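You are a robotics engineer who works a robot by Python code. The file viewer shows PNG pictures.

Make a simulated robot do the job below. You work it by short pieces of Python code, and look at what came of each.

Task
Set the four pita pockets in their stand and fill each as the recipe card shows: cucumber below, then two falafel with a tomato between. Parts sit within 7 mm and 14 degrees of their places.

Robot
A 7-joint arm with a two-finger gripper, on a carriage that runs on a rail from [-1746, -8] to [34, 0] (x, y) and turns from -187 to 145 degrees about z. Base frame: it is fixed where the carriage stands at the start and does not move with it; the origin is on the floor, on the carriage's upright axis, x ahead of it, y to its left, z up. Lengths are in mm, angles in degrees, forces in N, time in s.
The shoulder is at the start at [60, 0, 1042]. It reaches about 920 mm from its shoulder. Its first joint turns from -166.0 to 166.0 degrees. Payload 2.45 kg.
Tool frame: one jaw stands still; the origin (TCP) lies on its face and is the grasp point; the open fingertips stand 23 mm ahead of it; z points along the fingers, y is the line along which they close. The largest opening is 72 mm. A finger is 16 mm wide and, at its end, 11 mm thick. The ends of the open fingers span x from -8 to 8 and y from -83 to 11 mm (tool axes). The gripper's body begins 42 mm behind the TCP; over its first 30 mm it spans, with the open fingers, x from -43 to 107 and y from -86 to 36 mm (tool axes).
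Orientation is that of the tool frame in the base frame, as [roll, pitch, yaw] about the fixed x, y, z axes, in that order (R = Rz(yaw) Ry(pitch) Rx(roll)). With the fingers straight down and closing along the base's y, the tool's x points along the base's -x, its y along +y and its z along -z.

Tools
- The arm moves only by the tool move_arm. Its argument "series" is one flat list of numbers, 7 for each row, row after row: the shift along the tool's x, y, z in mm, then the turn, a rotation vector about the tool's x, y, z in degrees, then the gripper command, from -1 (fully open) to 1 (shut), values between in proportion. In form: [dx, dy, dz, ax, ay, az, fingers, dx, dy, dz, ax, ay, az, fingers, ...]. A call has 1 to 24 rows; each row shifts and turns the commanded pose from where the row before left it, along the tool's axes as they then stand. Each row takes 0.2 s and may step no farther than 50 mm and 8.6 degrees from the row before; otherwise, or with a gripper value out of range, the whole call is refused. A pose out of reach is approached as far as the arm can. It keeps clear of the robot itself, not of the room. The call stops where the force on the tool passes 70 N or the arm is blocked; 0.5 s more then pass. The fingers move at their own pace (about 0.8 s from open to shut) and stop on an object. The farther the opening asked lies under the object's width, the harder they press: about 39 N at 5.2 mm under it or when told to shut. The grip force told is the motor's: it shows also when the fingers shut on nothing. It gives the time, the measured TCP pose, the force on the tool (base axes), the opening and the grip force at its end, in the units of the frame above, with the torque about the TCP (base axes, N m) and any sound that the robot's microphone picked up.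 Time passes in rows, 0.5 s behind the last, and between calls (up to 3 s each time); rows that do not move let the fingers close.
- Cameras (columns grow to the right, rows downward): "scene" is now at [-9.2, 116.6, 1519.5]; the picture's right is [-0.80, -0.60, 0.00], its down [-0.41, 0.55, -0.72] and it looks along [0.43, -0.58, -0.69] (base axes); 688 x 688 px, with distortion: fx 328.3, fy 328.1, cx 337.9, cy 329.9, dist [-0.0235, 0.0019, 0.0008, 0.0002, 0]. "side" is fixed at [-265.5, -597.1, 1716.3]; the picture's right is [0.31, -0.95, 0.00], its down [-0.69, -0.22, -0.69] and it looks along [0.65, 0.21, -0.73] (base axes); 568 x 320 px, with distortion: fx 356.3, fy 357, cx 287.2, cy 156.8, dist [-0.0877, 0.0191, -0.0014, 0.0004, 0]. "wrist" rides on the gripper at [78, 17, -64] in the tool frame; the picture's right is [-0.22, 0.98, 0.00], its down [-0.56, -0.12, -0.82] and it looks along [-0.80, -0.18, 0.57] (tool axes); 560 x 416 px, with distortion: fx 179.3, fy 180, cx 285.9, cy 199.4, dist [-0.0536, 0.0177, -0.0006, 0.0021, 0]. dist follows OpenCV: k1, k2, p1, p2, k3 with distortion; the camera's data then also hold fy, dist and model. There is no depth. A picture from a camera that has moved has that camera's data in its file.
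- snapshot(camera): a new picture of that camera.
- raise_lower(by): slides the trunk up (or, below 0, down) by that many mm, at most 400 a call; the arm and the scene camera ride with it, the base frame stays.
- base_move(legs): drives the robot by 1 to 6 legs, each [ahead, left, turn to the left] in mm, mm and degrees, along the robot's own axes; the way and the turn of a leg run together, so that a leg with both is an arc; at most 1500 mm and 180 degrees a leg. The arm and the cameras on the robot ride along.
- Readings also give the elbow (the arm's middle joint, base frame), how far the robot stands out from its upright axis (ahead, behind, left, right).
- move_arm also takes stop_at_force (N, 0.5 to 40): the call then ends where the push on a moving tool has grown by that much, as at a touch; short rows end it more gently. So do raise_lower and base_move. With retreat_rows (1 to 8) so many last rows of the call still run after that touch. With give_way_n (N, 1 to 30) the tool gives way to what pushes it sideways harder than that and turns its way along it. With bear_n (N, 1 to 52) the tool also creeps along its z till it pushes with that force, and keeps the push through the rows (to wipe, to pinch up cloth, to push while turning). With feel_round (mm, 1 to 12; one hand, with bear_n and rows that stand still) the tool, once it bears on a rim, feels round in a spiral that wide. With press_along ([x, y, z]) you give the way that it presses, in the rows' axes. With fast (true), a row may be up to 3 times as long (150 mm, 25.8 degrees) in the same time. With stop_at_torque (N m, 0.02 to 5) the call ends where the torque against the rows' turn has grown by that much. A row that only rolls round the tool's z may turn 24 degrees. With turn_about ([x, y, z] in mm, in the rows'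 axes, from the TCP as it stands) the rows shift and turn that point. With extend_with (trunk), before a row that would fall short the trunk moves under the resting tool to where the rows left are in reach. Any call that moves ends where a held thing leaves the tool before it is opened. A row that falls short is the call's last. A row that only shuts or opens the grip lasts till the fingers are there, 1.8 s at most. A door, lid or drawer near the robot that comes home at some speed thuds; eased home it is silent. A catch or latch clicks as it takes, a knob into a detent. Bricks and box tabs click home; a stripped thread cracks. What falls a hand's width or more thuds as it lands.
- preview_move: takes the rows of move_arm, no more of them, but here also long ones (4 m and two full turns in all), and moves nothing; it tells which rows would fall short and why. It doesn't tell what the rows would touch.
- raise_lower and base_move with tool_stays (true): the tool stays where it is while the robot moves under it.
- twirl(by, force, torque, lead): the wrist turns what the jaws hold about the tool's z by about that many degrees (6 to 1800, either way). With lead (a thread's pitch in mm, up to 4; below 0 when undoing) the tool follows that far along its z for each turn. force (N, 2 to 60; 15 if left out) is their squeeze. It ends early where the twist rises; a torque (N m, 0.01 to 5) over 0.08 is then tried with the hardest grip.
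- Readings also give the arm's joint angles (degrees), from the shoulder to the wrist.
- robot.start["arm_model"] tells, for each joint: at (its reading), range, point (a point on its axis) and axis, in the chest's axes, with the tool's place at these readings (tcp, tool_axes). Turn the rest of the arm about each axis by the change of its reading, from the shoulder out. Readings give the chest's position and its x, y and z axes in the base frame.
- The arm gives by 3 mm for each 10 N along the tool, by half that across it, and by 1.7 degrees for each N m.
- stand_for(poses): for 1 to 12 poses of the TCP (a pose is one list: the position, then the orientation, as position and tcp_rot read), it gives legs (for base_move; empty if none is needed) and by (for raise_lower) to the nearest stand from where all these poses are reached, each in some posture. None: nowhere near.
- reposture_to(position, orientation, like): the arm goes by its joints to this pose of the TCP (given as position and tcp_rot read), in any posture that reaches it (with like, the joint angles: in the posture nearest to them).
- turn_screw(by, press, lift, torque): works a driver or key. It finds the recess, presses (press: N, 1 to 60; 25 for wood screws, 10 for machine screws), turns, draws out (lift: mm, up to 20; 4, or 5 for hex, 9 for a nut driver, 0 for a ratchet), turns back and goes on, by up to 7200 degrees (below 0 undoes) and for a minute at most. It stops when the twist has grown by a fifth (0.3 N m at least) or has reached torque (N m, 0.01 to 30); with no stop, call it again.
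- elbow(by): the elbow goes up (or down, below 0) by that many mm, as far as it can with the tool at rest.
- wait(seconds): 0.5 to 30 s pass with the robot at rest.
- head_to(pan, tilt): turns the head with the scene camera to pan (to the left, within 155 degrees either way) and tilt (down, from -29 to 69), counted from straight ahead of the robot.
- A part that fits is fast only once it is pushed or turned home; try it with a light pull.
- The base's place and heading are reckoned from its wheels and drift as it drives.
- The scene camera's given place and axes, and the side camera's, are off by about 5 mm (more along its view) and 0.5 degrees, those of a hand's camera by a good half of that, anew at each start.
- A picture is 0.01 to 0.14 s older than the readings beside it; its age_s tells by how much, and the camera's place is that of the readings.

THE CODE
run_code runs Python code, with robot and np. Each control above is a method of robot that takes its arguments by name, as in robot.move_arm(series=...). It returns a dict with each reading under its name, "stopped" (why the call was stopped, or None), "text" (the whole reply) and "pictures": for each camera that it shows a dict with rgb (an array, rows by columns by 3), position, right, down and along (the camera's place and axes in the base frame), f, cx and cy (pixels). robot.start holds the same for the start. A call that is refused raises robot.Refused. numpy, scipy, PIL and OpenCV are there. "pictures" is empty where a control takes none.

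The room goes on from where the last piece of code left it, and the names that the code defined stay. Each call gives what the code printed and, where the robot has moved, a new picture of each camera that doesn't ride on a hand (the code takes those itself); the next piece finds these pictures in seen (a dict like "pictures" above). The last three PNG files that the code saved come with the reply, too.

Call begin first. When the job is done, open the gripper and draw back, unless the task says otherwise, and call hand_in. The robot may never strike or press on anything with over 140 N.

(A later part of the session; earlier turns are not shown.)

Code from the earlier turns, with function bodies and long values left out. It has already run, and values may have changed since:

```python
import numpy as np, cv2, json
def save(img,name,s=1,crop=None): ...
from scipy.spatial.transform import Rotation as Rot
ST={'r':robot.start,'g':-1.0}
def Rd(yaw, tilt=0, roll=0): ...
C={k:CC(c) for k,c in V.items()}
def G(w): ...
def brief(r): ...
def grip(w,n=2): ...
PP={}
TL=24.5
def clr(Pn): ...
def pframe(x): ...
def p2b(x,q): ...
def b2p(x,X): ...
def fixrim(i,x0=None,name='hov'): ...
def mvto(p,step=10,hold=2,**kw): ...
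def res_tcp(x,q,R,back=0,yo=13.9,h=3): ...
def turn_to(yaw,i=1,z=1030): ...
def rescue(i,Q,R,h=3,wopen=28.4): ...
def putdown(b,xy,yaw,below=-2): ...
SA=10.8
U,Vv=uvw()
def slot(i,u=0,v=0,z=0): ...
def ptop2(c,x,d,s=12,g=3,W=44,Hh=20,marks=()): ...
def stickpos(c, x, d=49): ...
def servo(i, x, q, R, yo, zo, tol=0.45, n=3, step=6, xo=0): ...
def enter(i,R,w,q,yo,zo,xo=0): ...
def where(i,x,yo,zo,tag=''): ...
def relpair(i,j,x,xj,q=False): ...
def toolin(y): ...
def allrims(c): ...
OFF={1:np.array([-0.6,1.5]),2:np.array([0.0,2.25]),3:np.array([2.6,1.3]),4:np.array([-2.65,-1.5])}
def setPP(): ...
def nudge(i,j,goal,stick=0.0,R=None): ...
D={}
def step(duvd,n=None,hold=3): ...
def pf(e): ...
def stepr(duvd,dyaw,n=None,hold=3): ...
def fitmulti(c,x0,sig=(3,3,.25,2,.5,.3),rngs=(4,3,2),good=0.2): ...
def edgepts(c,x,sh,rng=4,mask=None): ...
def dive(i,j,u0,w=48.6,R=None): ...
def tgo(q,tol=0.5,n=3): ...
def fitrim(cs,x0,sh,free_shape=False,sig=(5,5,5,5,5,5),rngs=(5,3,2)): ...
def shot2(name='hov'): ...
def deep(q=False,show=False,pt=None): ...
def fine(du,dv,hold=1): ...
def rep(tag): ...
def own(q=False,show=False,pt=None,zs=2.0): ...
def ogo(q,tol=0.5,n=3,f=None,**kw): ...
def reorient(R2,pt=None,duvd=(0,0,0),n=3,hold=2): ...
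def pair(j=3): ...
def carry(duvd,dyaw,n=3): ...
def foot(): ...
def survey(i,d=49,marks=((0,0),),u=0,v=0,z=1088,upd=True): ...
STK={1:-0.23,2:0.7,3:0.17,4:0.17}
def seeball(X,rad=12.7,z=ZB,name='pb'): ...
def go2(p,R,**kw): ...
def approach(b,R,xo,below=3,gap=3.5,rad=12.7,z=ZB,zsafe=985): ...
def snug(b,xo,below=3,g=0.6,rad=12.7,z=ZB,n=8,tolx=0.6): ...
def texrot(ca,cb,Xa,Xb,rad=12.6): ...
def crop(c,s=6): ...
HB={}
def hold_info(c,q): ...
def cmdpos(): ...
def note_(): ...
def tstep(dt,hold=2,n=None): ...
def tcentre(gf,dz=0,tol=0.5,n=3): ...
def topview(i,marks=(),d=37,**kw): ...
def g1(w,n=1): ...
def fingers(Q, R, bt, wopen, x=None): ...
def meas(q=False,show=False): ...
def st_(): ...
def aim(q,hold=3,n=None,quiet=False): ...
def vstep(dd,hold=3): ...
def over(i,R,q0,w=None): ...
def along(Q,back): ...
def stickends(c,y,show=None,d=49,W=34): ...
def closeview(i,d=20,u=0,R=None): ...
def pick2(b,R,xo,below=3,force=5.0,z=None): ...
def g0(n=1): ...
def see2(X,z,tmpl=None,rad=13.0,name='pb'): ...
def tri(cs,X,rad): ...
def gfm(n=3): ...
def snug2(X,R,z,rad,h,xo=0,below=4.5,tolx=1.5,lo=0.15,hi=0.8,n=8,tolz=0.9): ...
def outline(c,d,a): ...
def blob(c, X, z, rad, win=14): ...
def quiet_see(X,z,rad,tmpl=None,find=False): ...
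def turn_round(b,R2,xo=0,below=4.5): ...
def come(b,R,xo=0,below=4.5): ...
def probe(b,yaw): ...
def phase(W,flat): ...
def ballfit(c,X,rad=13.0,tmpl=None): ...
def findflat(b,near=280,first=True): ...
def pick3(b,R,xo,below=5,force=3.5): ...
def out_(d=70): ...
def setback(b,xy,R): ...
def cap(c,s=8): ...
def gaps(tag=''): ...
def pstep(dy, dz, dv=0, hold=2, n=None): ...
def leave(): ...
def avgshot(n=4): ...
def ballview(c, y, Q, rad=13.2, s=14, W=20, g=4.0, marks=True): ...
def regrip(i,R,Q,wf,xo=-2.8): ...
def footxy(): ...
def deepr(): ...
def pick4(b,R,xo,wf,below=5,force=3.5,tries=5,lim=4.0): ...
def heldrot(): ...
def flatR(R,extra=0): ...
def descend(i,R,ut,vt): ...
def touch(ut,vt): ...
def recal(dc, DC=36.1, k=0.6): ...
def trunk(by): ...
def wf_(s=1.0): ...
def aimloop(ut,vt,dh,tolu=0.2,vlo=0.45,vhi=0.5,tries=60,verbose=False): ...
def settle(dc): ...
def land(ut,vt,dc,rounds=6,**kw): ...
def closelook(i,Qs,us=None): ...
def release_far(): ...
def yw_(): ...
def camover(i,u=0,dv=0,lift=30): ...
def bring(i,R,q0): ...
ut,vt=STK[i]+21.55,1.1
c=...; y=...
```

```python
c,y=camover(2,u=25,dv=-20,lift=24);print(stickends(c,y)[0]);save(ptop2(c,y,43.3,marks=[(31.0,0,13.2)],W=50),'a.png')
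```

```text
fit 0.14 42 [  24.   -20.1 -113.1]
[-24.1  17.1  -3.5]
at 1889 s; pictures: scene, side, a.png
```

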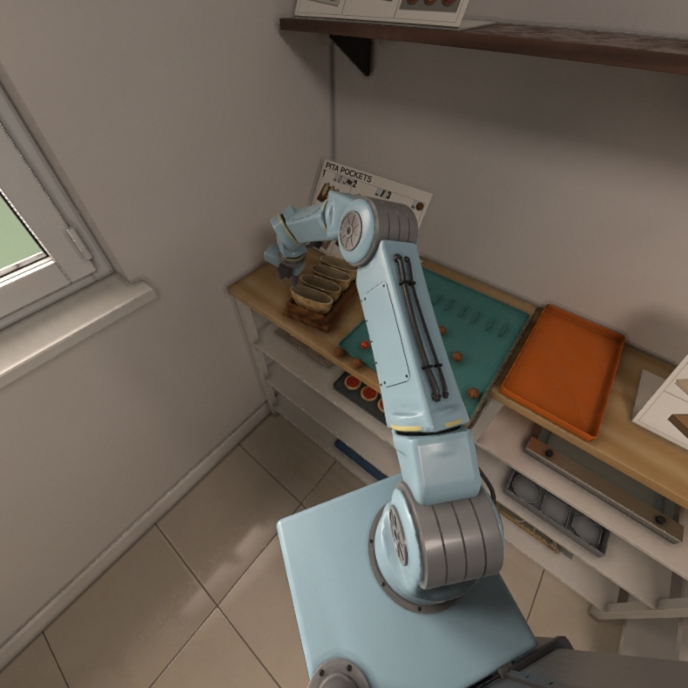

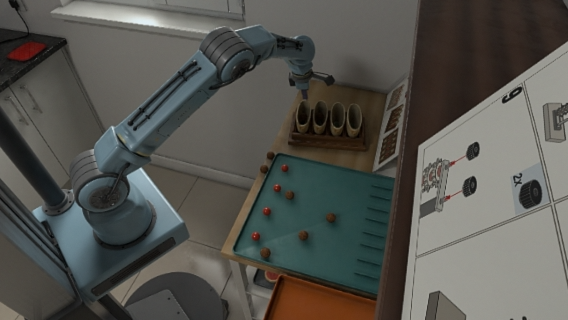

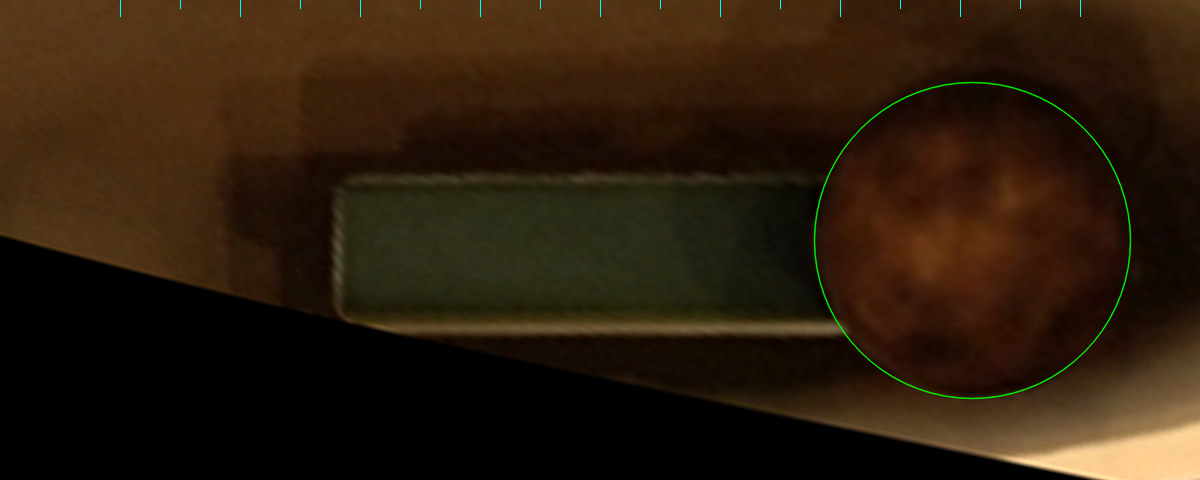

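```python
STK[2]=-1.0
def rescue_in(i,Q):
    Q=np.array(Q,float);R=Rd(270+PP[i][3],0,22);HB['bt']=np.array([0,-13.6,TL+4.8])
    over(i,R,Q-75*(pframe(PP[i])[1].T@R[:,2]),w=27.4)
    for bk in (40,22,12,7,4,2,1,0):
        aim(along(Q,bk),quiet=bk>7)
        if D['F'][2]>0.7:break
rescue_in(2,[30.2,0,43.3])
```

```text
aim [27.59 -0.   36.81] ball [27.11 -1.03 36.59] F [0.01, -0.18, -0.38] pita [2.57 1.04] yaw 0.14 roll [-0.2 -0. ]
  aim [28.71  0.   39.59] ball [28.01 -0.46 39.69] F [-0.02, 0.12, 0.1] pita [2.69 1.03] yaw 0.23 roll [-0.2  0. ]
  aim [29.45  0.   41.44] ball [30.09  0.57 41.92] F [-0.29, 0.14, -0.1] pita [2.46 1.08] yaw 0.07 roll [-0.2 -0.1]
  aim [29.83  0.   42.37] ball [30.07  0.55 41.81] F [-0.08, -0.29, 0.16] pita [2.33 1.12] yaw 0.03 roll [-0.2 -0.1]
  aim [30.2  0.  43.3] ball [29.98  0.66 43.39] F [-0.2, -0.33, -0.07] pita [2.57 0.96] yaw 0.18 roll [-0.2 -0. ]
at 1903 s; pictures: scene, side
```

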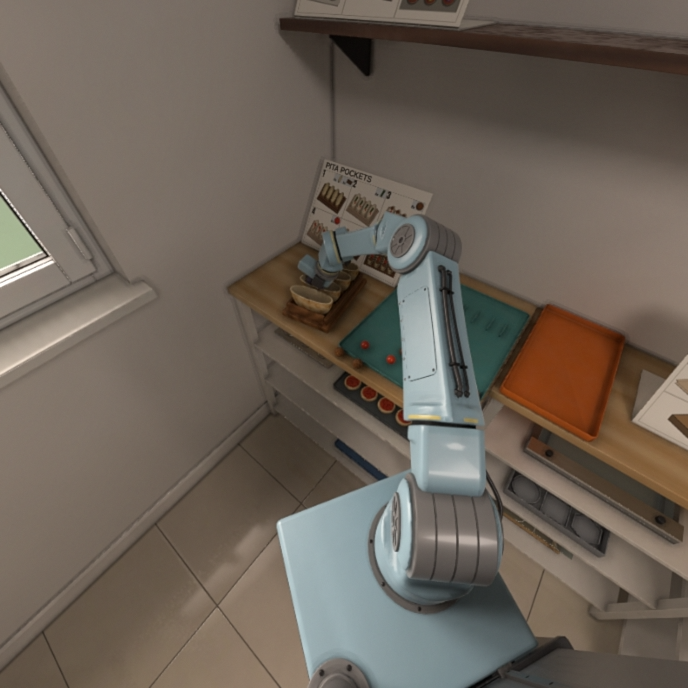

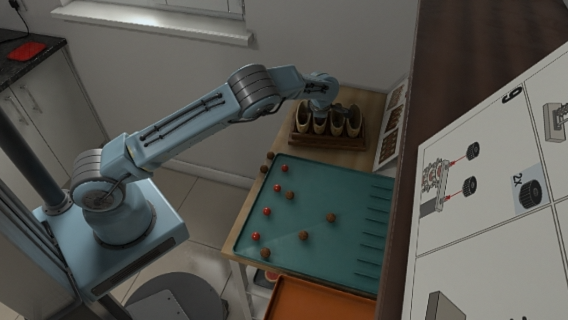

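```python
aim([31.1,0.2,44.0])
grip(21.3,4);meas();print(ST['r']['width'],ST['r']['grasp_force'])
pstep(0,-4);meas();print(ST['r']['width'],ST['r']['grasp_force'])
```

```text
aim [31.1  0.2 44. ] ball [30.79  0.9  44.32] F [-0.23, -0.05, -0.1] pita [2.74 1.39] yaw -0.27 roll [-0.3  0.1]
t 1905.2 pos [650.9, -417.6, 922.9] F [0.5, -0.3, 0.7] w 23.7 gf 19.6 J [25, 64, 34, 70, -33, 43, -138] 
  ball [31.91  1.63 44.33] F [0.14, 0.23, 0.09] pita [1.56 0.65] yaw -0.26 roll [-0.3  0. ]
23.7 19.6
  ball [30.83  1.72 40.57] F [0.05, -0.07, 0.05] pita [1.57 0.49] yaw -0.76 roll [-0.2  0. ]
23.7 20.0
at 1906 s; pictures: scene, side
```

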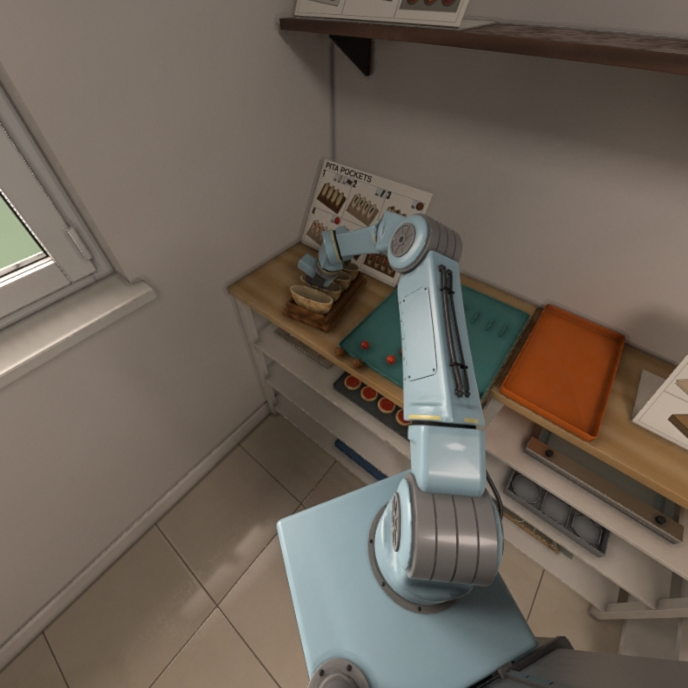

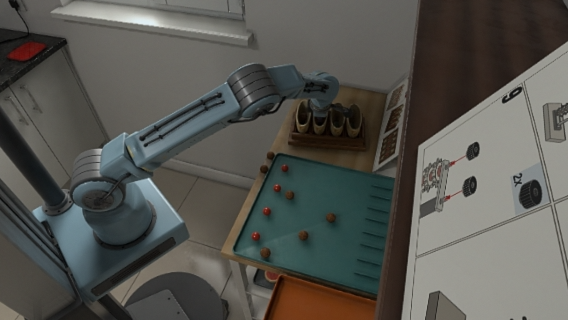

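```python
pstep(0,-20,hold=1);meas();pstep(0,-22,hold=1);meas();leave();brief(ST['r'])
c=shot2();im=crop(c)
save(im,'a.png')
```

```text
ball [22.88  1.37 21.85] F [0, 0, 0] pita [1.7 0.6] yaw -0.83 roll [-0.2  0.1]
  ball [14.12  1.21  0.99] F [0, 0, 0] pita [1.61 0.51] yaw -0.89 roll [-0.3 -0. ]
t 1910.6 pos [620.8, -422.1, 998.0] F [0.1, 0.5, -0.7] w 23.7 gf 19.9 J [29, 56, 37, 75, -32, 48, -141] 
at 1911 s; pictures: scene, side, a.png
```

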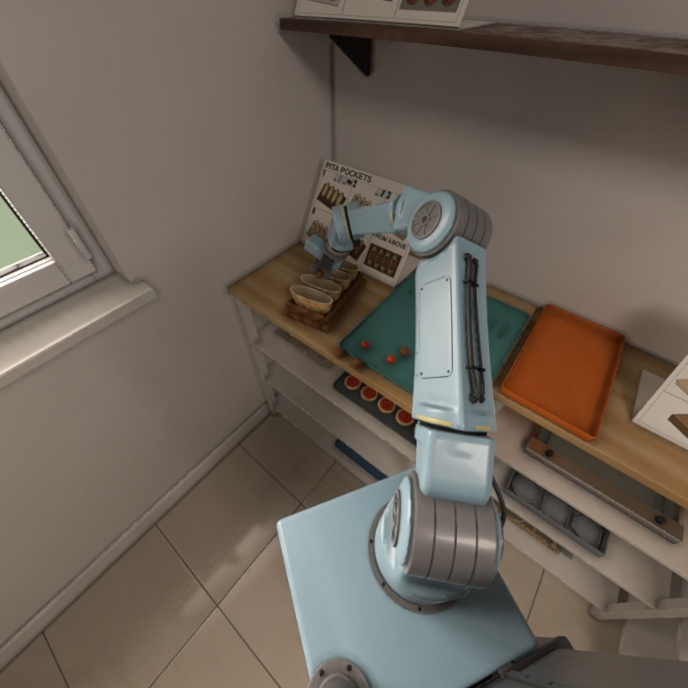

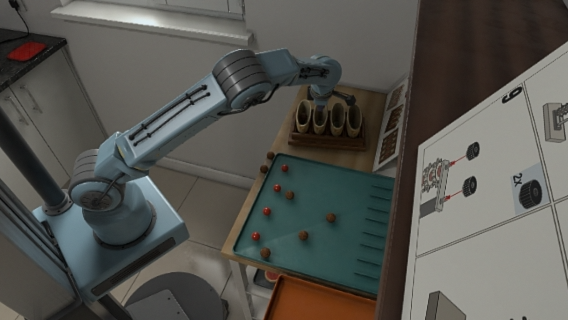

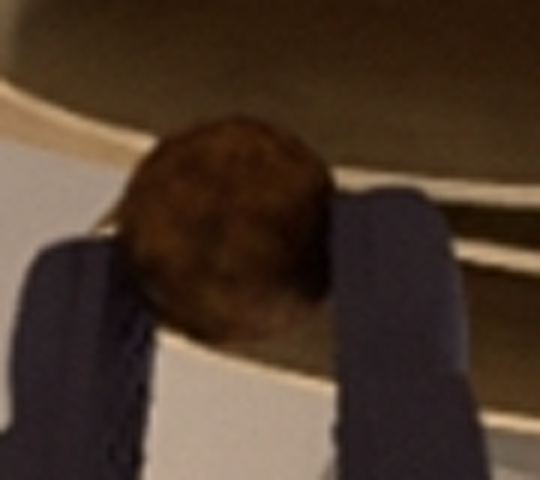

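```python
putdown('f3',(410,-500),280,below=-5)
ph,e,W=findflat('f7');print(ph,e,W)
```

```text
t 1918.1 pos [399.0, -504.6, 903.3] F [0.2, 0.6, 0.3] w 23.7 gf 19.5 J [40, 54, 24, 90, -43, 48, -145] STOP stopped in row 13: the force on the tool changed by as much as was asked; the commanded pose now lies on the row's line, as far along as the tool got
   err [ 0.67 -2.54  2.8 ] [-0.15  0.28  0.4 ]
t 1919.3 pos [397.8, -504.6, 902.9] F [0.2, -0.7, 0.2] w 32.6 gf 0.0 J [40, 54, 24, 90, -43, 48, -145] 
f3 [ 415.88 -502.95  875.4 ] 13.541315762732507 72
  yaw 250 width 25.31 before [ -0.5 -13.6  19.9] after [ -0.5 -13.7  19.9]
  yaw 265 width 24.94 before [  0.3 -13.6  20.1] after [  2.3 -16.1  20.1]
  yaw 280 width 25.41 before [  0.9 -13.4  19.5] after [  0.7 -13.5  19.5]
  yaw 258.8 width 24.03 before [  0.5 -13.5  20.1] after [ -0.  -12.2  20.1]
f7 flats at 33.75 0.46 -> 32.25 0.44
32.25 0.4415287612141168 {250: np.float64(25.306666666666665), 265: np.float64(24.936666666666667), 280: np.float64(25.41), np.float64(258.76): np.float64(24.026666666666667)}
at 1951 s; pictures: scene, side
```

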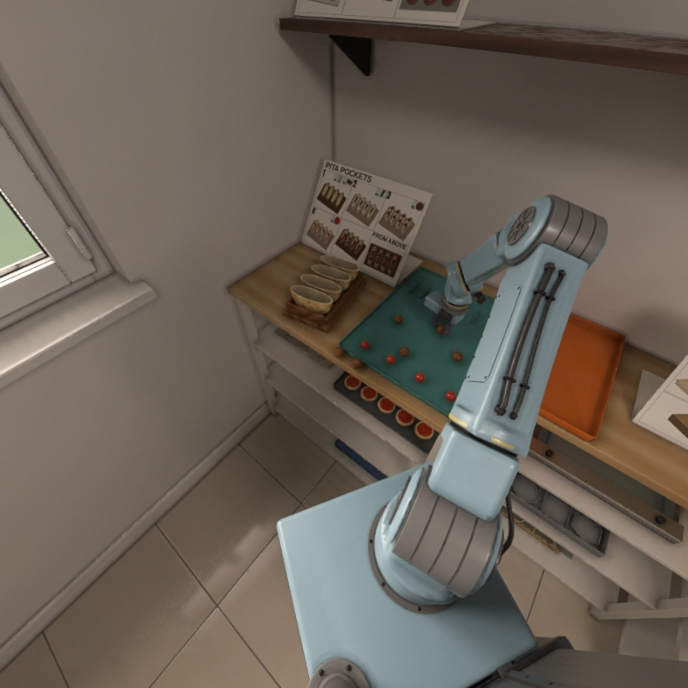

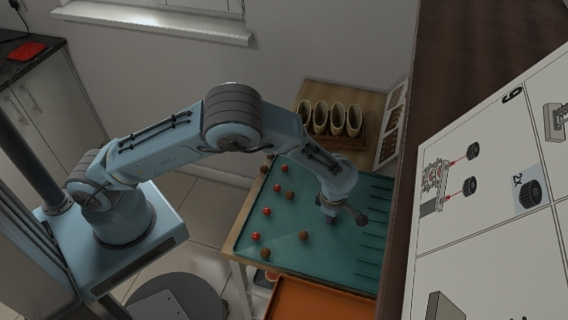

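```python
def scan(b,ys,W=None):
    W={} if W is None else W
    for y in ys:
        try: W[y]=probe(b,y)
        except AssertionError as e: print(y,'fit failed',e)
    return W
W7=scan('f7',(258,248,238,228,218,208,198,188))
```

```text
yaw 258 width 24.10 before [  1.2 -13.5  19.9] after [  0.8 -12.1  19.9]
  yaw 248 width 24.09 before [ -0.3 -13.5  20. ] after [ -0.7 -12.8  20. ]
  yaw 238 width 24.72 before [  0.8 -13.3  20.1] after [  0.1 -13.2  20.1]
  yaw 228 width 25.31 before [  0.9 -13.9  19.8] after [ -0.  -14.1  19.8]
  yaw 218 width 25.50 before [ -0.4 -13.7  19.9] after [ -0.9 -13.7  19.8]
  yaw 208 width 24.22 before [ -1.  -13.3  20.2] after [ -0.7 -13.1  20.2]
  yaw 198 width 24.52 before [  0.3 -13.5  20.5] after [ -0.6 -13.   20.6]
  yaw 188 width 25.02 before [  0.4 -13.1  19.8] after [  0.6 -13.   19.8]
at 2005 s; pictures: scene, side
```

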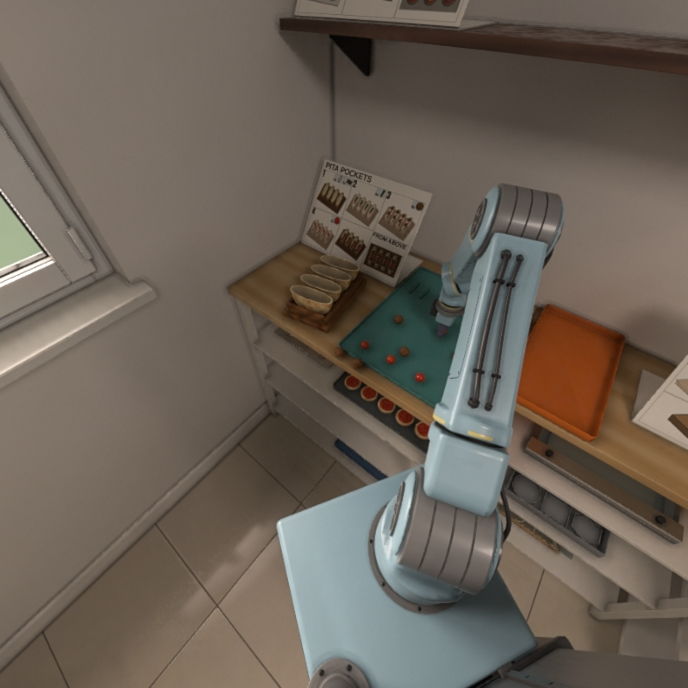

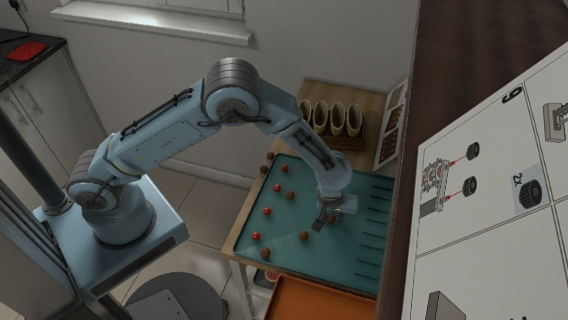

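```python
W7=scan('f7',(204,253,262))
```

```text
yaw 204 width 24.53 before [ -0.1 -13.2  20.2] after [  0.4 -13.   20.2]
  yaw 253 width 23.78 before [ -0.2 -13.6  20.1] after [ -0.5 -12.5  20.1]
  yaw 262 width 24.51 before [  0.6 -13.7  19.9] after [ -0.1 -13.   19.9]
at 2028 s; pictures: scene, side
```

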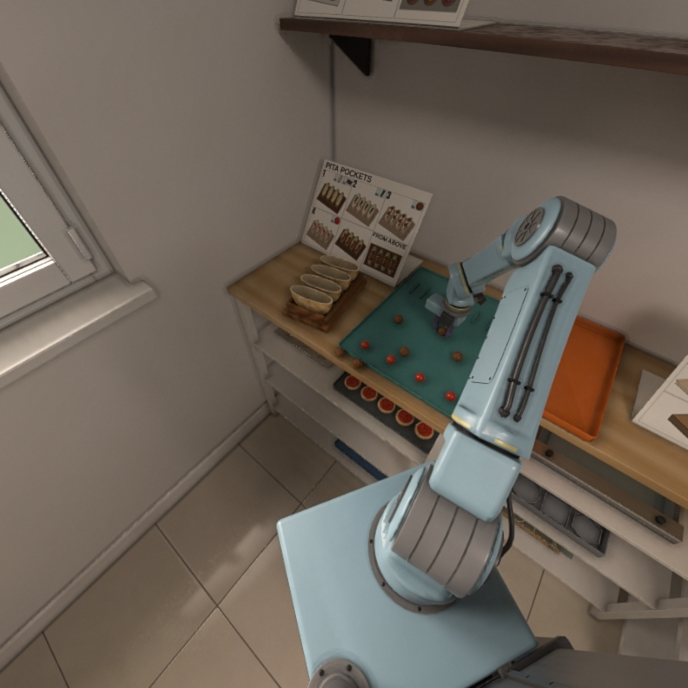

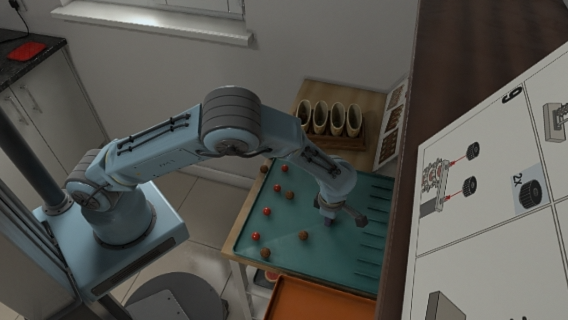

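```python
im=pick4('f7',Rd(229.5,7.5,13.5),-2.0,25.4,below=4.6);save(im,'a.png');print(HB['rot'],HB['w'])
```

```text
gf 3.7 width 25.43 before [ -1.95 -13.79  19.81] [ 0.8 -0.1 -0.1] held [ -1.76 -13.49  19.84] [-0.6 -1.1  0.8]
bt [ -1.76 -13.5   19.84]
[-0.6 -1.1  0.8] 25.429333333333332
at 2036 s; pictures: scene, side, a.png
```

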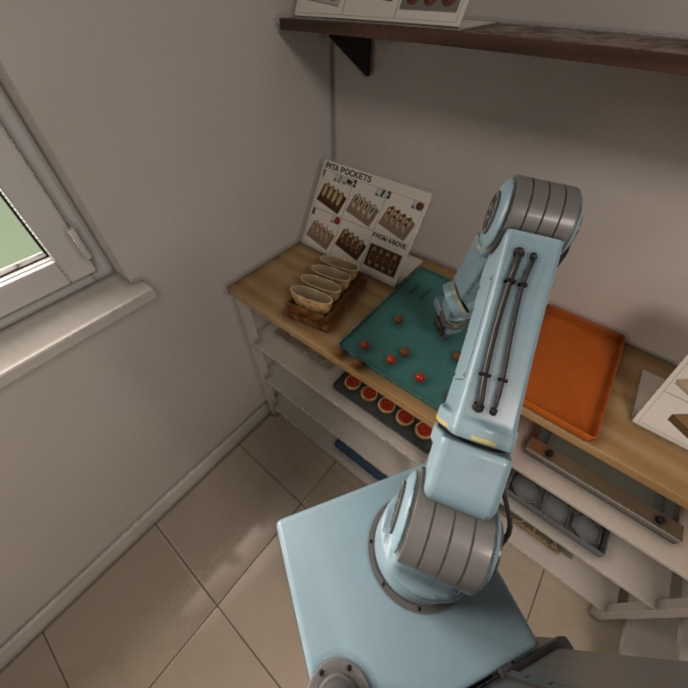

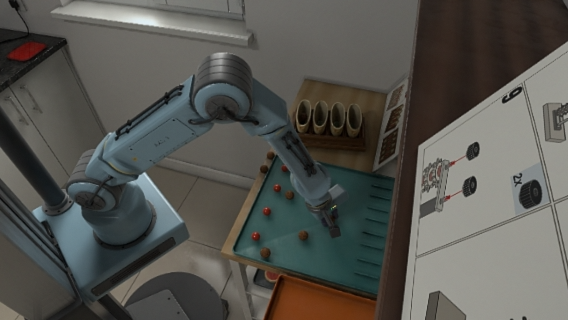

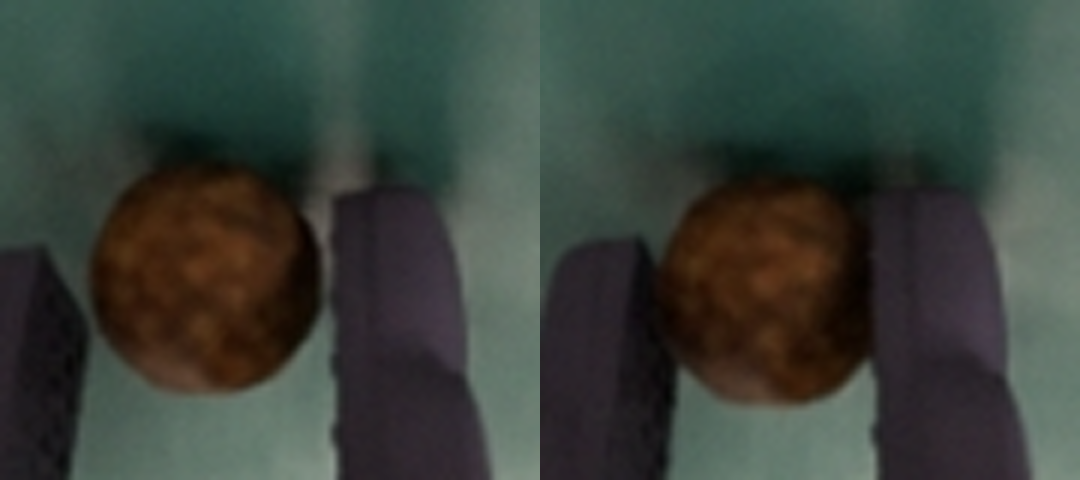

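```python
def prep(i,R,q0=(15,1)):
    bring(i,R,q0);c,y=camover(i,u=3,dv=-18,lift=26);e=stickends(c,y)[0];print('stick',e,stickpos(c,y));return c,y,e
def fing(w=None,e=(0,0,0)):
    f=fingers(D['tx']+e,C['hov']['tcp'][1],HB['bt'],HB['w'] if w is None else w,x=D['x']);return {k:(float(v[0]),v[1].tolist(),float(v[3])) for k,v in f.items()}
i=2;R=flatR(Rd(270+PP[i][3],7.5,13.5));c,y,e=prep(i,R);save(ptop2(c,y,49,marks=[(e[2],0)]),'a.png')
STK[i]=e[2]-0.05;ut,vt=STK[i]+21.6,1.4
descend(i,R,ut,vt);print(fing(HB['w']+3.3,[0,0,5]))
```

```text
turn in grip (array([ 0.6, -0.4, -0.7]), 0.86) 3.0
fit 0.13 46 [   3.3  -17.1 -113.1]
stick [-26.1  20.1  -3. ] [-3.  -0.9 46.  13.8]
turn in grip (array([ 0.3, -0.4, -0.7]), 0.85) 3.5
  aim [17.64  0.9  27.  ] ball [17.15 -0.24 27.01] F [-0.23, -0.23, 0.24] pita [1.49 0.54] yaw -0.94 roll [-0.1 -0.1]
  aim [18.04  1.4  31.  ] ball [18.52 -0.2  30.12] F [-0.36, -0.07, -0.16] pita [1.62 0.46] yaw -0.90 roll [-0.2  0. ]
{'fix': (4.7, [-4.1, -11.2, 44.2], 46.3), 'mov': (2.7, [45.1, -9.6, 32.1], 36.8)}
at 2057 s; pictures: scene, side, a.png
```

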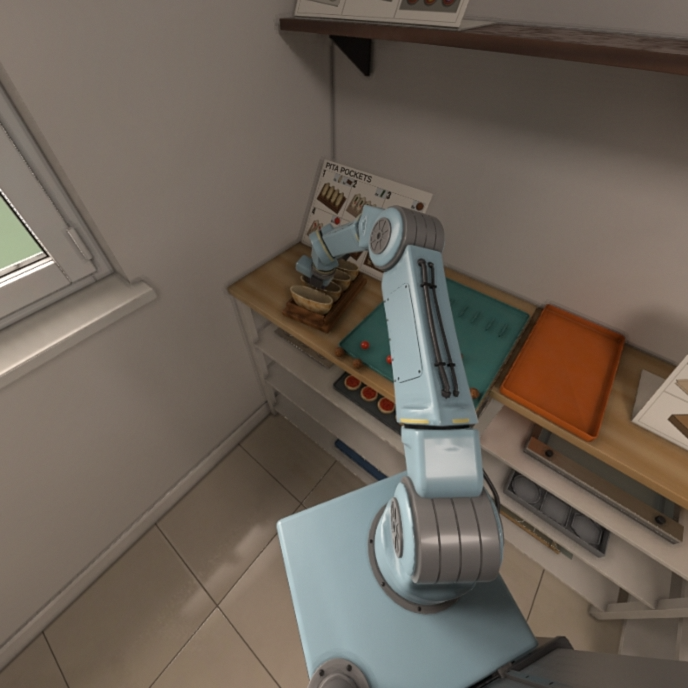

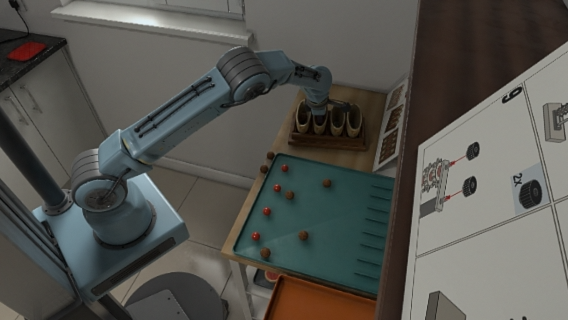

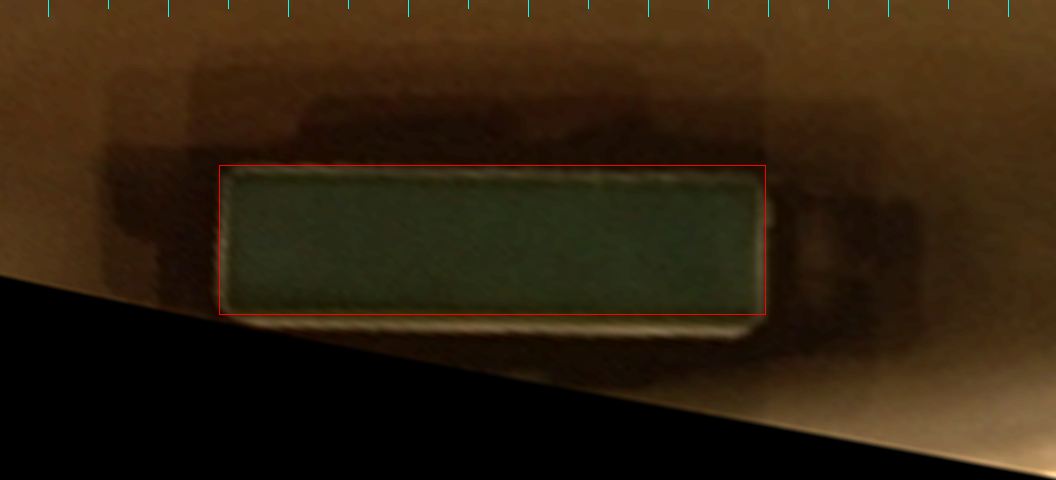

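```python
aim([-3,-0.3,30],quiet=True);aim([-3,-0.3,34]);dc0=touch(-3,-0.3);u0=D['tx'][0];o0=D['off'].copy()
for k in range(5):
    dz=0.35 if D['F'][2]<0.7 else (0.0 if D['F'][2]<1.8 else -0.3)
    step([1.2,0.1,dz],n=2,hold=3)
    try: meas()
    except AssertionError: print('guard',D['tx'],D['F']);break
    if D['tx'][0]-u0>2.7 or D['off'][0]-o0[0]>0.9:break
trunk(3);meas()
```

```text
aim [-3.  -0.3 34. ] ball [-4.02 -1.95 34.5 ] F [-0.08, 0.43, 0.19] pita [1.62 0.56] yaw -0.95 roll [-0.2 -0.1]
touch [-2.74 -0.08 35.92] F [-0.16, -0.64, 1.26] pita [1.62 0.48] yaw -0.88 roll [-0.3 -0. ]
  ball [-2.03  0.33 36.18] F [-0.34, -0.55, 2.21] pita [1.68 0.6 ] yaw -0.87 roll [-0.4 -0. ]
  ball [-0.7   0.1  36.01] F [-0.31, -0.56, 0.75] pita [1.71 0.6 ] yaw -0.80 roll [-0.3  0. ]
  ball [ 0.74 -0.18 36.26] F [-0.6, 0.08, 2.41] pita [1.83 0.61] yaw -0.93 roll [-0.3 -0. ]
  ball [ 0.7  -0.03 33.42] F [0, 0, 0] pita [1.82 0.65] yaw -0.95 roll [-0.1 -0. ]
at 2069 s; pictures: scene, side
```

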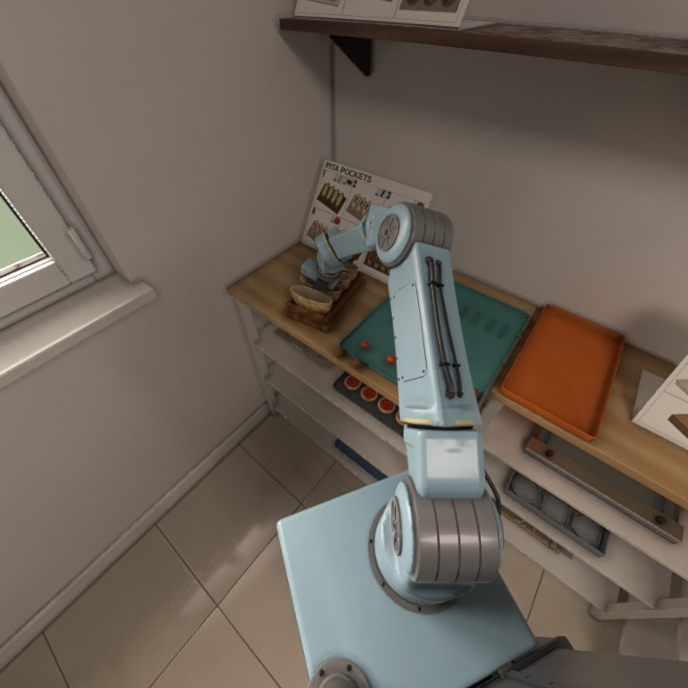

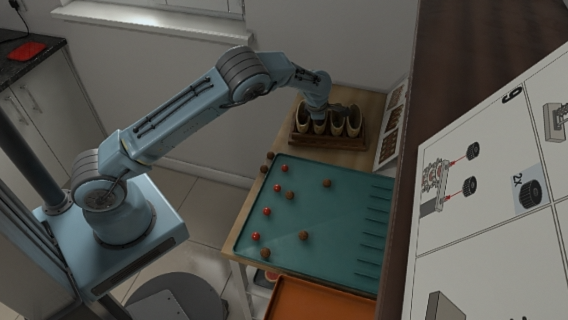

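```python
pstep(0,-20,hold=1);meas();leave();heldrot()
c,y=camover(2,u=3,dv=-18,lift=26);e=stickends(c,y)[0];print('stick',e,stickpos(c,y));save(ptop2(c,y,49,marks=[(e[2],0)]),'a.png')
```

```text
ball [-2.07  0.45 14.96] F [0, 0, 0] pita [1.84 0.55] yaw -0.86 roll [-0.3 -0. ]
turn in grip (array([-1.7,  1.2, -0.4]), 0.86) 3.2
fit 0.08 47 [   3.4  -19.  -111.8]
stick [-24.5  22.1  -1.2] [-1.2 -0.9 46.4 13.8]
at 2074 s; pictures: scene, side, a.png
```

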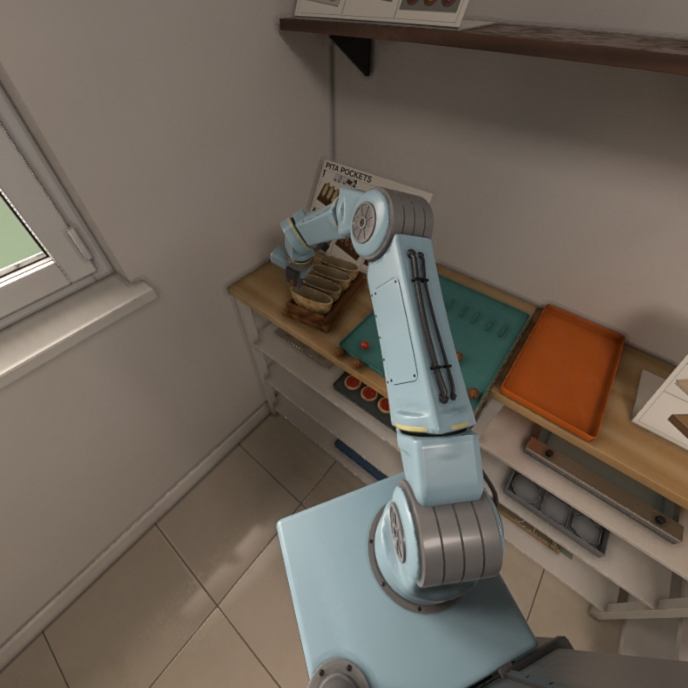

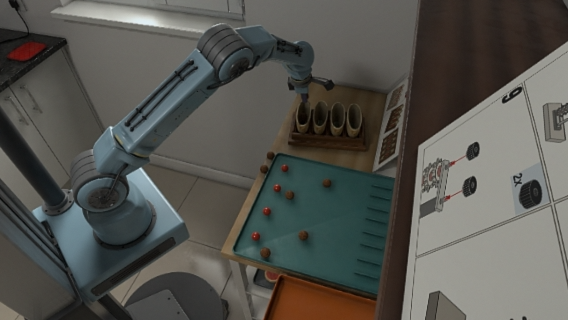

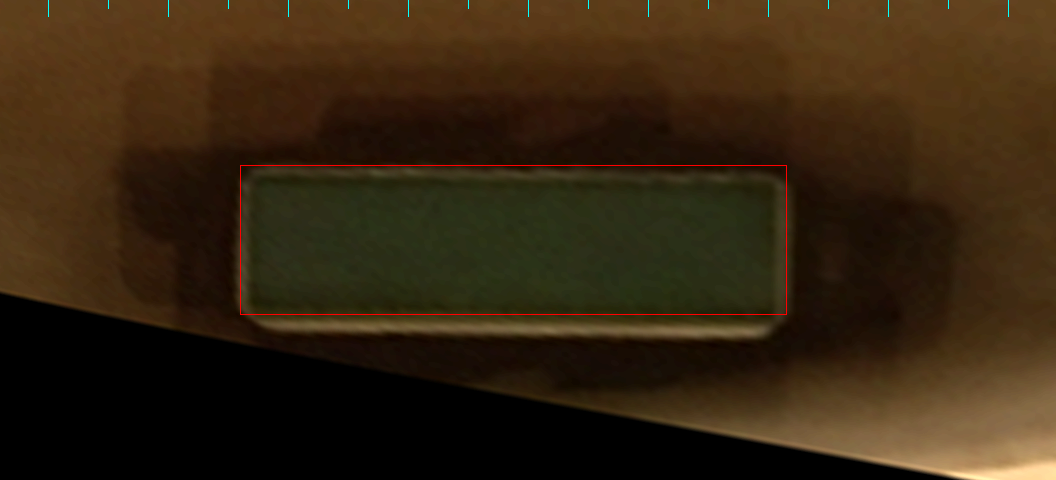

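```python
def drag(i,R,du,dv=0.1,u=-2):
    bring(i,R,(u-3,0))
    for d in (-8,10,24,31,34):aim([u-(36-d)*0.1,-0.3,d],quiet=True)
    dc0=touch(u,-0.3);u0=D['tx'][0];o0=D['off'].copy() if i<4 else D['abs'][:2].copy();sg=np.sign(du)
    for k in range(6):
        dz=0.35 if D['F'][2]<0.7 else (0.0 if D['F'][2]<1.8 else -0.3)
        step([1.1*sg,dv,dz],n=2,hold=3)
        try: meas()
        except AssertionError: print('guard',D['tx'],D['F']);break
        if abs(D['tx'][0]-u0)>abs(du)-0.5:break
    trunk(3);meas(q=True);pstep(0,-20,hold=1);meas(q=True);leave();heldrot()
    c,y=camover(i,u=3,dv=-18,lift=26);e=stickends(c,y)[0];print('stick',e,stickpos(c,y));STK[i]=e[2]-0.05;return dc0
print(ST['r']['trunk travel left (down, up)']);trunk(-3)
drag(2,R,2.2,dv=0.25)
```

```text
[-584.0, 6.0]
turn in grip (array([-1.9,  1. , -0.3]), 0.86) 2.9
touch [-1.89  0.01 36.13] F [0.36, -0.21, 1.42] pita [1.7  0.69] yaw -0.94 roll [-0.3 -0.1]
  ball [-0.98  0.19 35.98] F [-0.03, -0.31, 0.14] pita [1.67 0.72] yaw -0.97 roll [-0.2 -0.1]
  ball [-0.3   0.56 36.16] F [-0.32, -0.35, 1.89] pita [1.76 0.82] yaw -1.02 roll [-0.2 -0.1]
  ball [ 0.87  0.3  36.57] F [-0.02, -0.57, 2.37] pita [1.83 0.75] yaw -0.90 roll [-0.3 -0. ]
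turn in grip (array([-3.8,  2. ,  0.7]), 0.85) 2.9
fit 0.13 46 [   3.1  -17.5 -112.7]
stick [-23.5  22.9  -0.3] [-0.3 -0.1 46.2 13.8]
at 2100 s; pictures: scene, side
```

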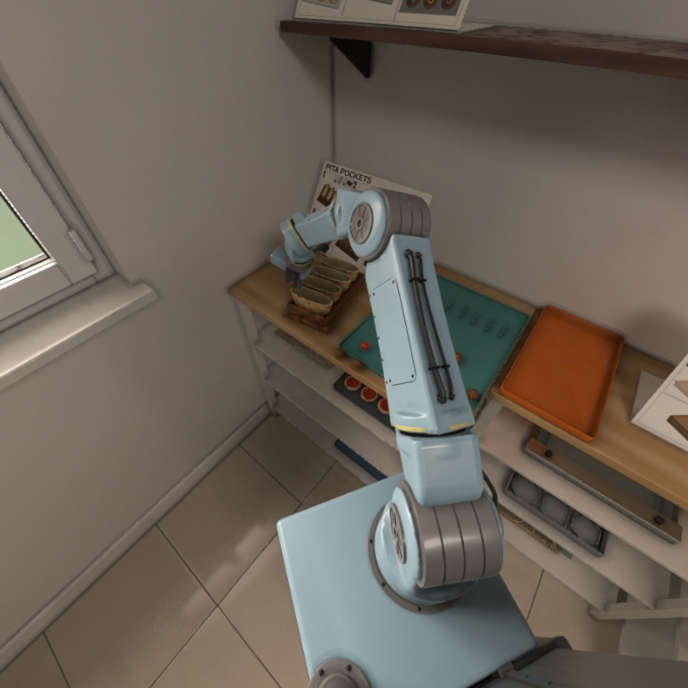

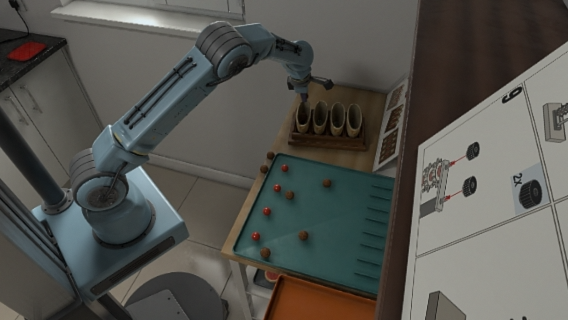

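```python
rt=HB['rot']+HB['rot2'];Rs=Rd(275,7.5,13.5)@Rot.from_euler('x',-rt[0],degrees=True).as_matrix()@Rot.from_euler('y',-rt[1],degrees=True).as_matrix()
setback('f7',(345,-500),Rs)
im=pick4('f7',Rd(275,7.5,13.5),-2.0,25.4,below=4.6);save(im,'a.png');print(HB['rot'],HB['w'])
```

```text
err [-1.45 -1.39 -0.6 ] [ 0.01  0.08 -0.05]
set down [ -0.9 -12.8  18.1] [ 341.2 -502.4  876.3] (array([ 1.4,  2.6, -0.4]), 0.93)
gf 1.8 width 25.17 before [ -1.95 -13.54  19.51] [ 0.4 -0.2  1. ] held [ -1.95 -13.41  19.48] [ 0.3 -0.2  0.3]
gf 2.5 width 25.03 before [ -2.37 -13.47  19.78] [0.7 0.1 1. ] held [ -3.18 -13.29  19.63] [-2.2 -0.  -0.6]
gf 3.6 width 25.04 before [ -2.26 -13.54  19.74] [-0.5 -0.4 -0.4] held [ -2.47 -13.2   19.63] [ 0.   0.7 -0.4]
bt [ -2.47 -13.27  19.63]
[ 0.   0.7 -0.4] 25.040000000000003
at 2133 s; pictures: scene, side, a.png
```

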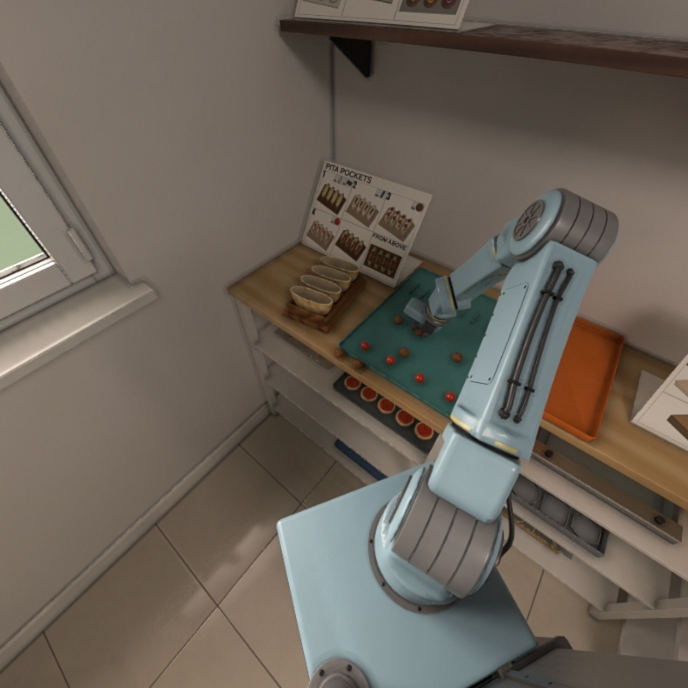

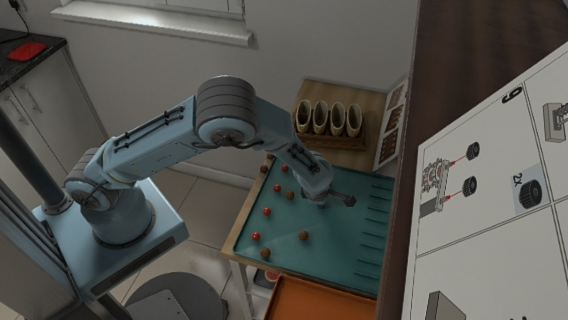

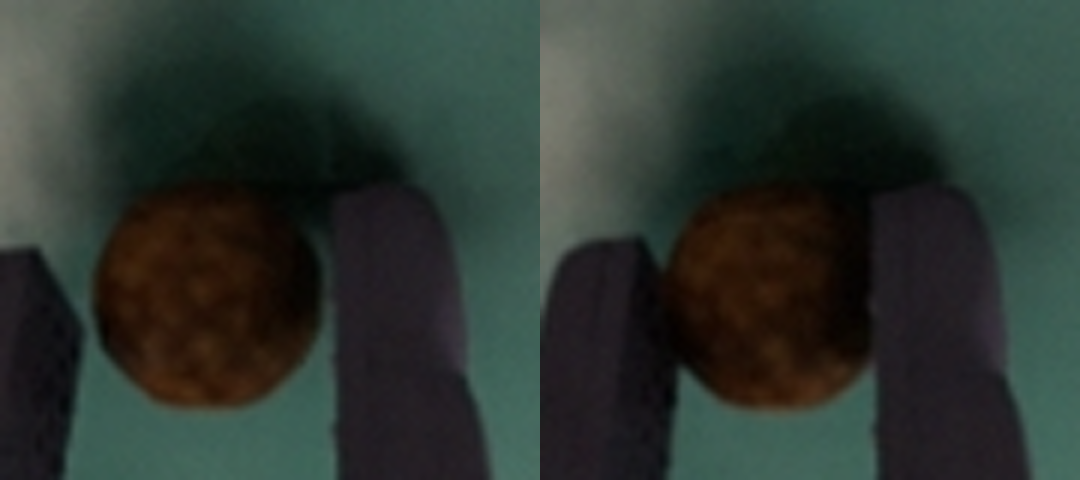

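```python
def pyaw(): return (D['x'][3]-D['y'][3]+PP[D['j']][3]-SA) if D['i']<4 else D['x'][3]-SA
def poff(): return (D['off'] if D['i']<4 else D['abs'][:2]).copy()
def wallprobe(ut,sg,v0=1.5,vmax=3.3,d=33.3):
    aim([ut,sg*v0,d],quiet=True);meas(q=True);y0=pyaw();o0=poff()
    for v in np.arange(v0+0.4,vmax+1.2,0.4):
        aim([ut,sg*min(v,vmax+0.4),d]);mvd=sg*((poff()-o0)[1]+np.radians(pyaw()-y0)*ut)
        if mvd>0.3: print('wall at',D['tx'].round(2),'moved',round(mvd,2));return abs(D['tx'][1])-0.16*(36.1-D['tx'][2])
        if sg*D['tx'][1]>vmax:break
    print('no wall');return None
i=2;R=flatR(Rd(270+PP[i][3],7.5,13.5));ut=STK[i]+21.6
descend(i,R,ut,1.5);print(wallprobe(ut,1));print(fing(HB['w']+3.3,[0,0,3]))
```

```text
turn in grip (array([ 0.1, -0. , -0.3]), 0.95) 3.7
  aim [20.38  1.   27.  ] ball [19.48  1.93 26.97] F [-0.32, 0.11, 0.0] pita [1.64 0.69] yaw -0.95 roll [-0.3 -0.2]
  aim [20.77  1.5  31.  ] ball [20.36  2.43 31.89] F [-0.05, 0.16, -0.1] pita [1.68 0.66] yaw -0.94 roll [-0.3 -0.1]
  aim [21.25  1.9  33.3 ] ball [21.49  2.42 33.23] F [-0.13, 0.06, -0.3] pita [1.58 0.69] yaw -1.00 roll [-0.2 -0.2]
  aim [21.25  2.3  33.3 ] ball [21.47  2.43 33.2 ] F [0.25, -0.03, -0.29] pita [1.58 0.66] yaw -1.00 roll [-0.1 -0.2]
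  aim [21.25  2.7  33.3 ] ball [21.91  2.93 33.16] F [0.0, 0.13, -0.19] pita [1.58 1.57] yaw -1.14 roll [-0.9 -0.2]
wall at [21.91  2.93 33.16] moved 0.81
2.458328283211846
{'fix': (6.8, [-0.5, -8.9, 45.0], 47.2), 'mov': (1.2, [48.4, 8.7, 35.6], 38.1)}
at 2150 s; pictures: scene, side
```

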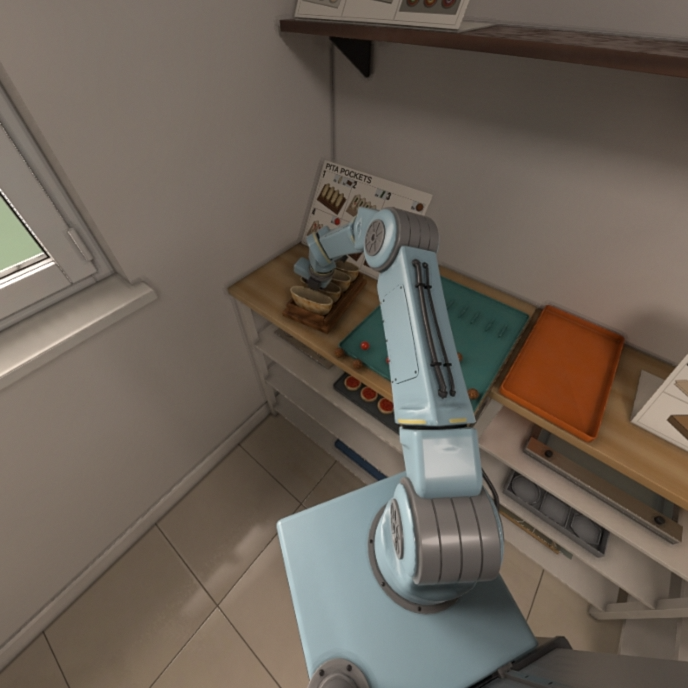

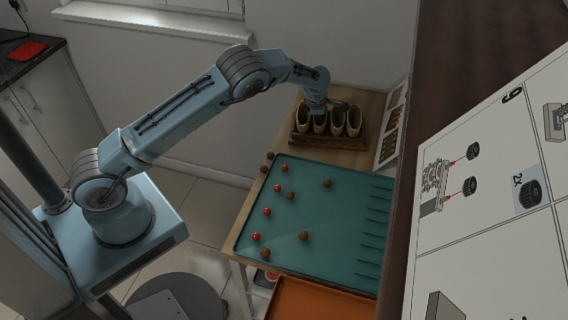

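```python
aim([ut,2.0,33.3]);land(ut,2.25,36.1,vlo=0.35,vhi=0.35);print(fing(HB['w']+3.3))
```

```text
aim [21.25  2.   33.3 ] ball [21.83  3.22 33.16] F [0.06, -0.64, -0.08] pita [1.66 1.03] yaw -0.63 roll [-0.4 -0.3]
down after 1 [21.45  2.11 35.64] F [-0.12, -0.33, 0.61] pita [1.73 0.8 ] yaw -0.50 roll [-0.2 -0.2]
{'fix': (6.4, [-1.1, -9.5, 44.5], 46.7), 'mov': (2.4, [48.0, 7.5, 35.1], 37.6)}
at 2154 s; pictures: scene, side
```

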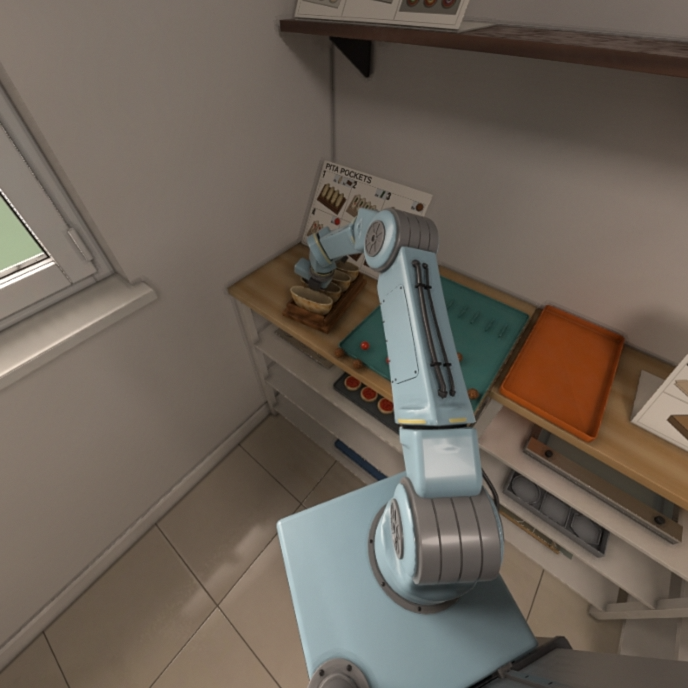

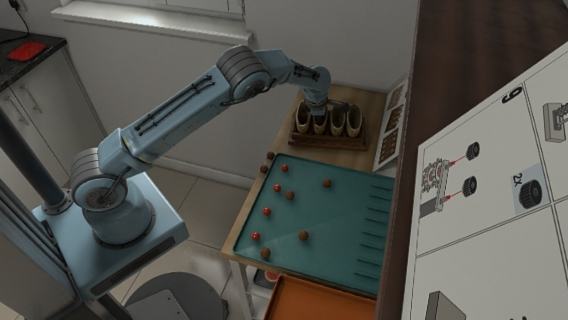

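```python
ut=STK[2]+21.48
land(ut,2.3,35.9,tolu=0.15,vlo=0.35,vhi=0.35);print(fing(HB['w']+3.3))
def release_far():
    HB['rest']=D['tx'].copy();w=HB['w']+3.3
    ST['g']=G(w);g0(4);gaps('open')
    pstep(1.5,-0.35);e=gaps('away')
    for k in range(3):
        if -e[1]<0.95: pstep(0.6,-0.15);e=gaps('away')
    trunk(2.0);e=gaps('lift')
    if fing(w+3.1)['mov'][0]<1.9:
        pstep(0.9,-2.0);e=gaps('more')
    assert fing(w+3.1)['mov'][0]>1.7,fing(w+3.1)
    w+=3.1;ST['g']=G(w);g0(3);gaps('open')
    pstep(np.clip(3.1+e[1],0,2.2),-2.5);e=gaps('up');pstep(np.clip(3.2+e[1],-1,1)*0.7,-12,hold=1);gaps('up');pstep(0,-25,hold=1);gaps('up');leave()
```

```text
down after 20 [21.06  2.7  35.84] F [0.31, -0.18, 1.6] pita [1.8  0.97] yaw 0.00 roll [-0.1 -0.2]
{'fix': (5.9, [-15.8, 14.3, -0.6], 46.8), 'mov': (2.4, [47.7, 7.6, 35.3], 37.8)}
at 2172 s; pictures: scene, side
```

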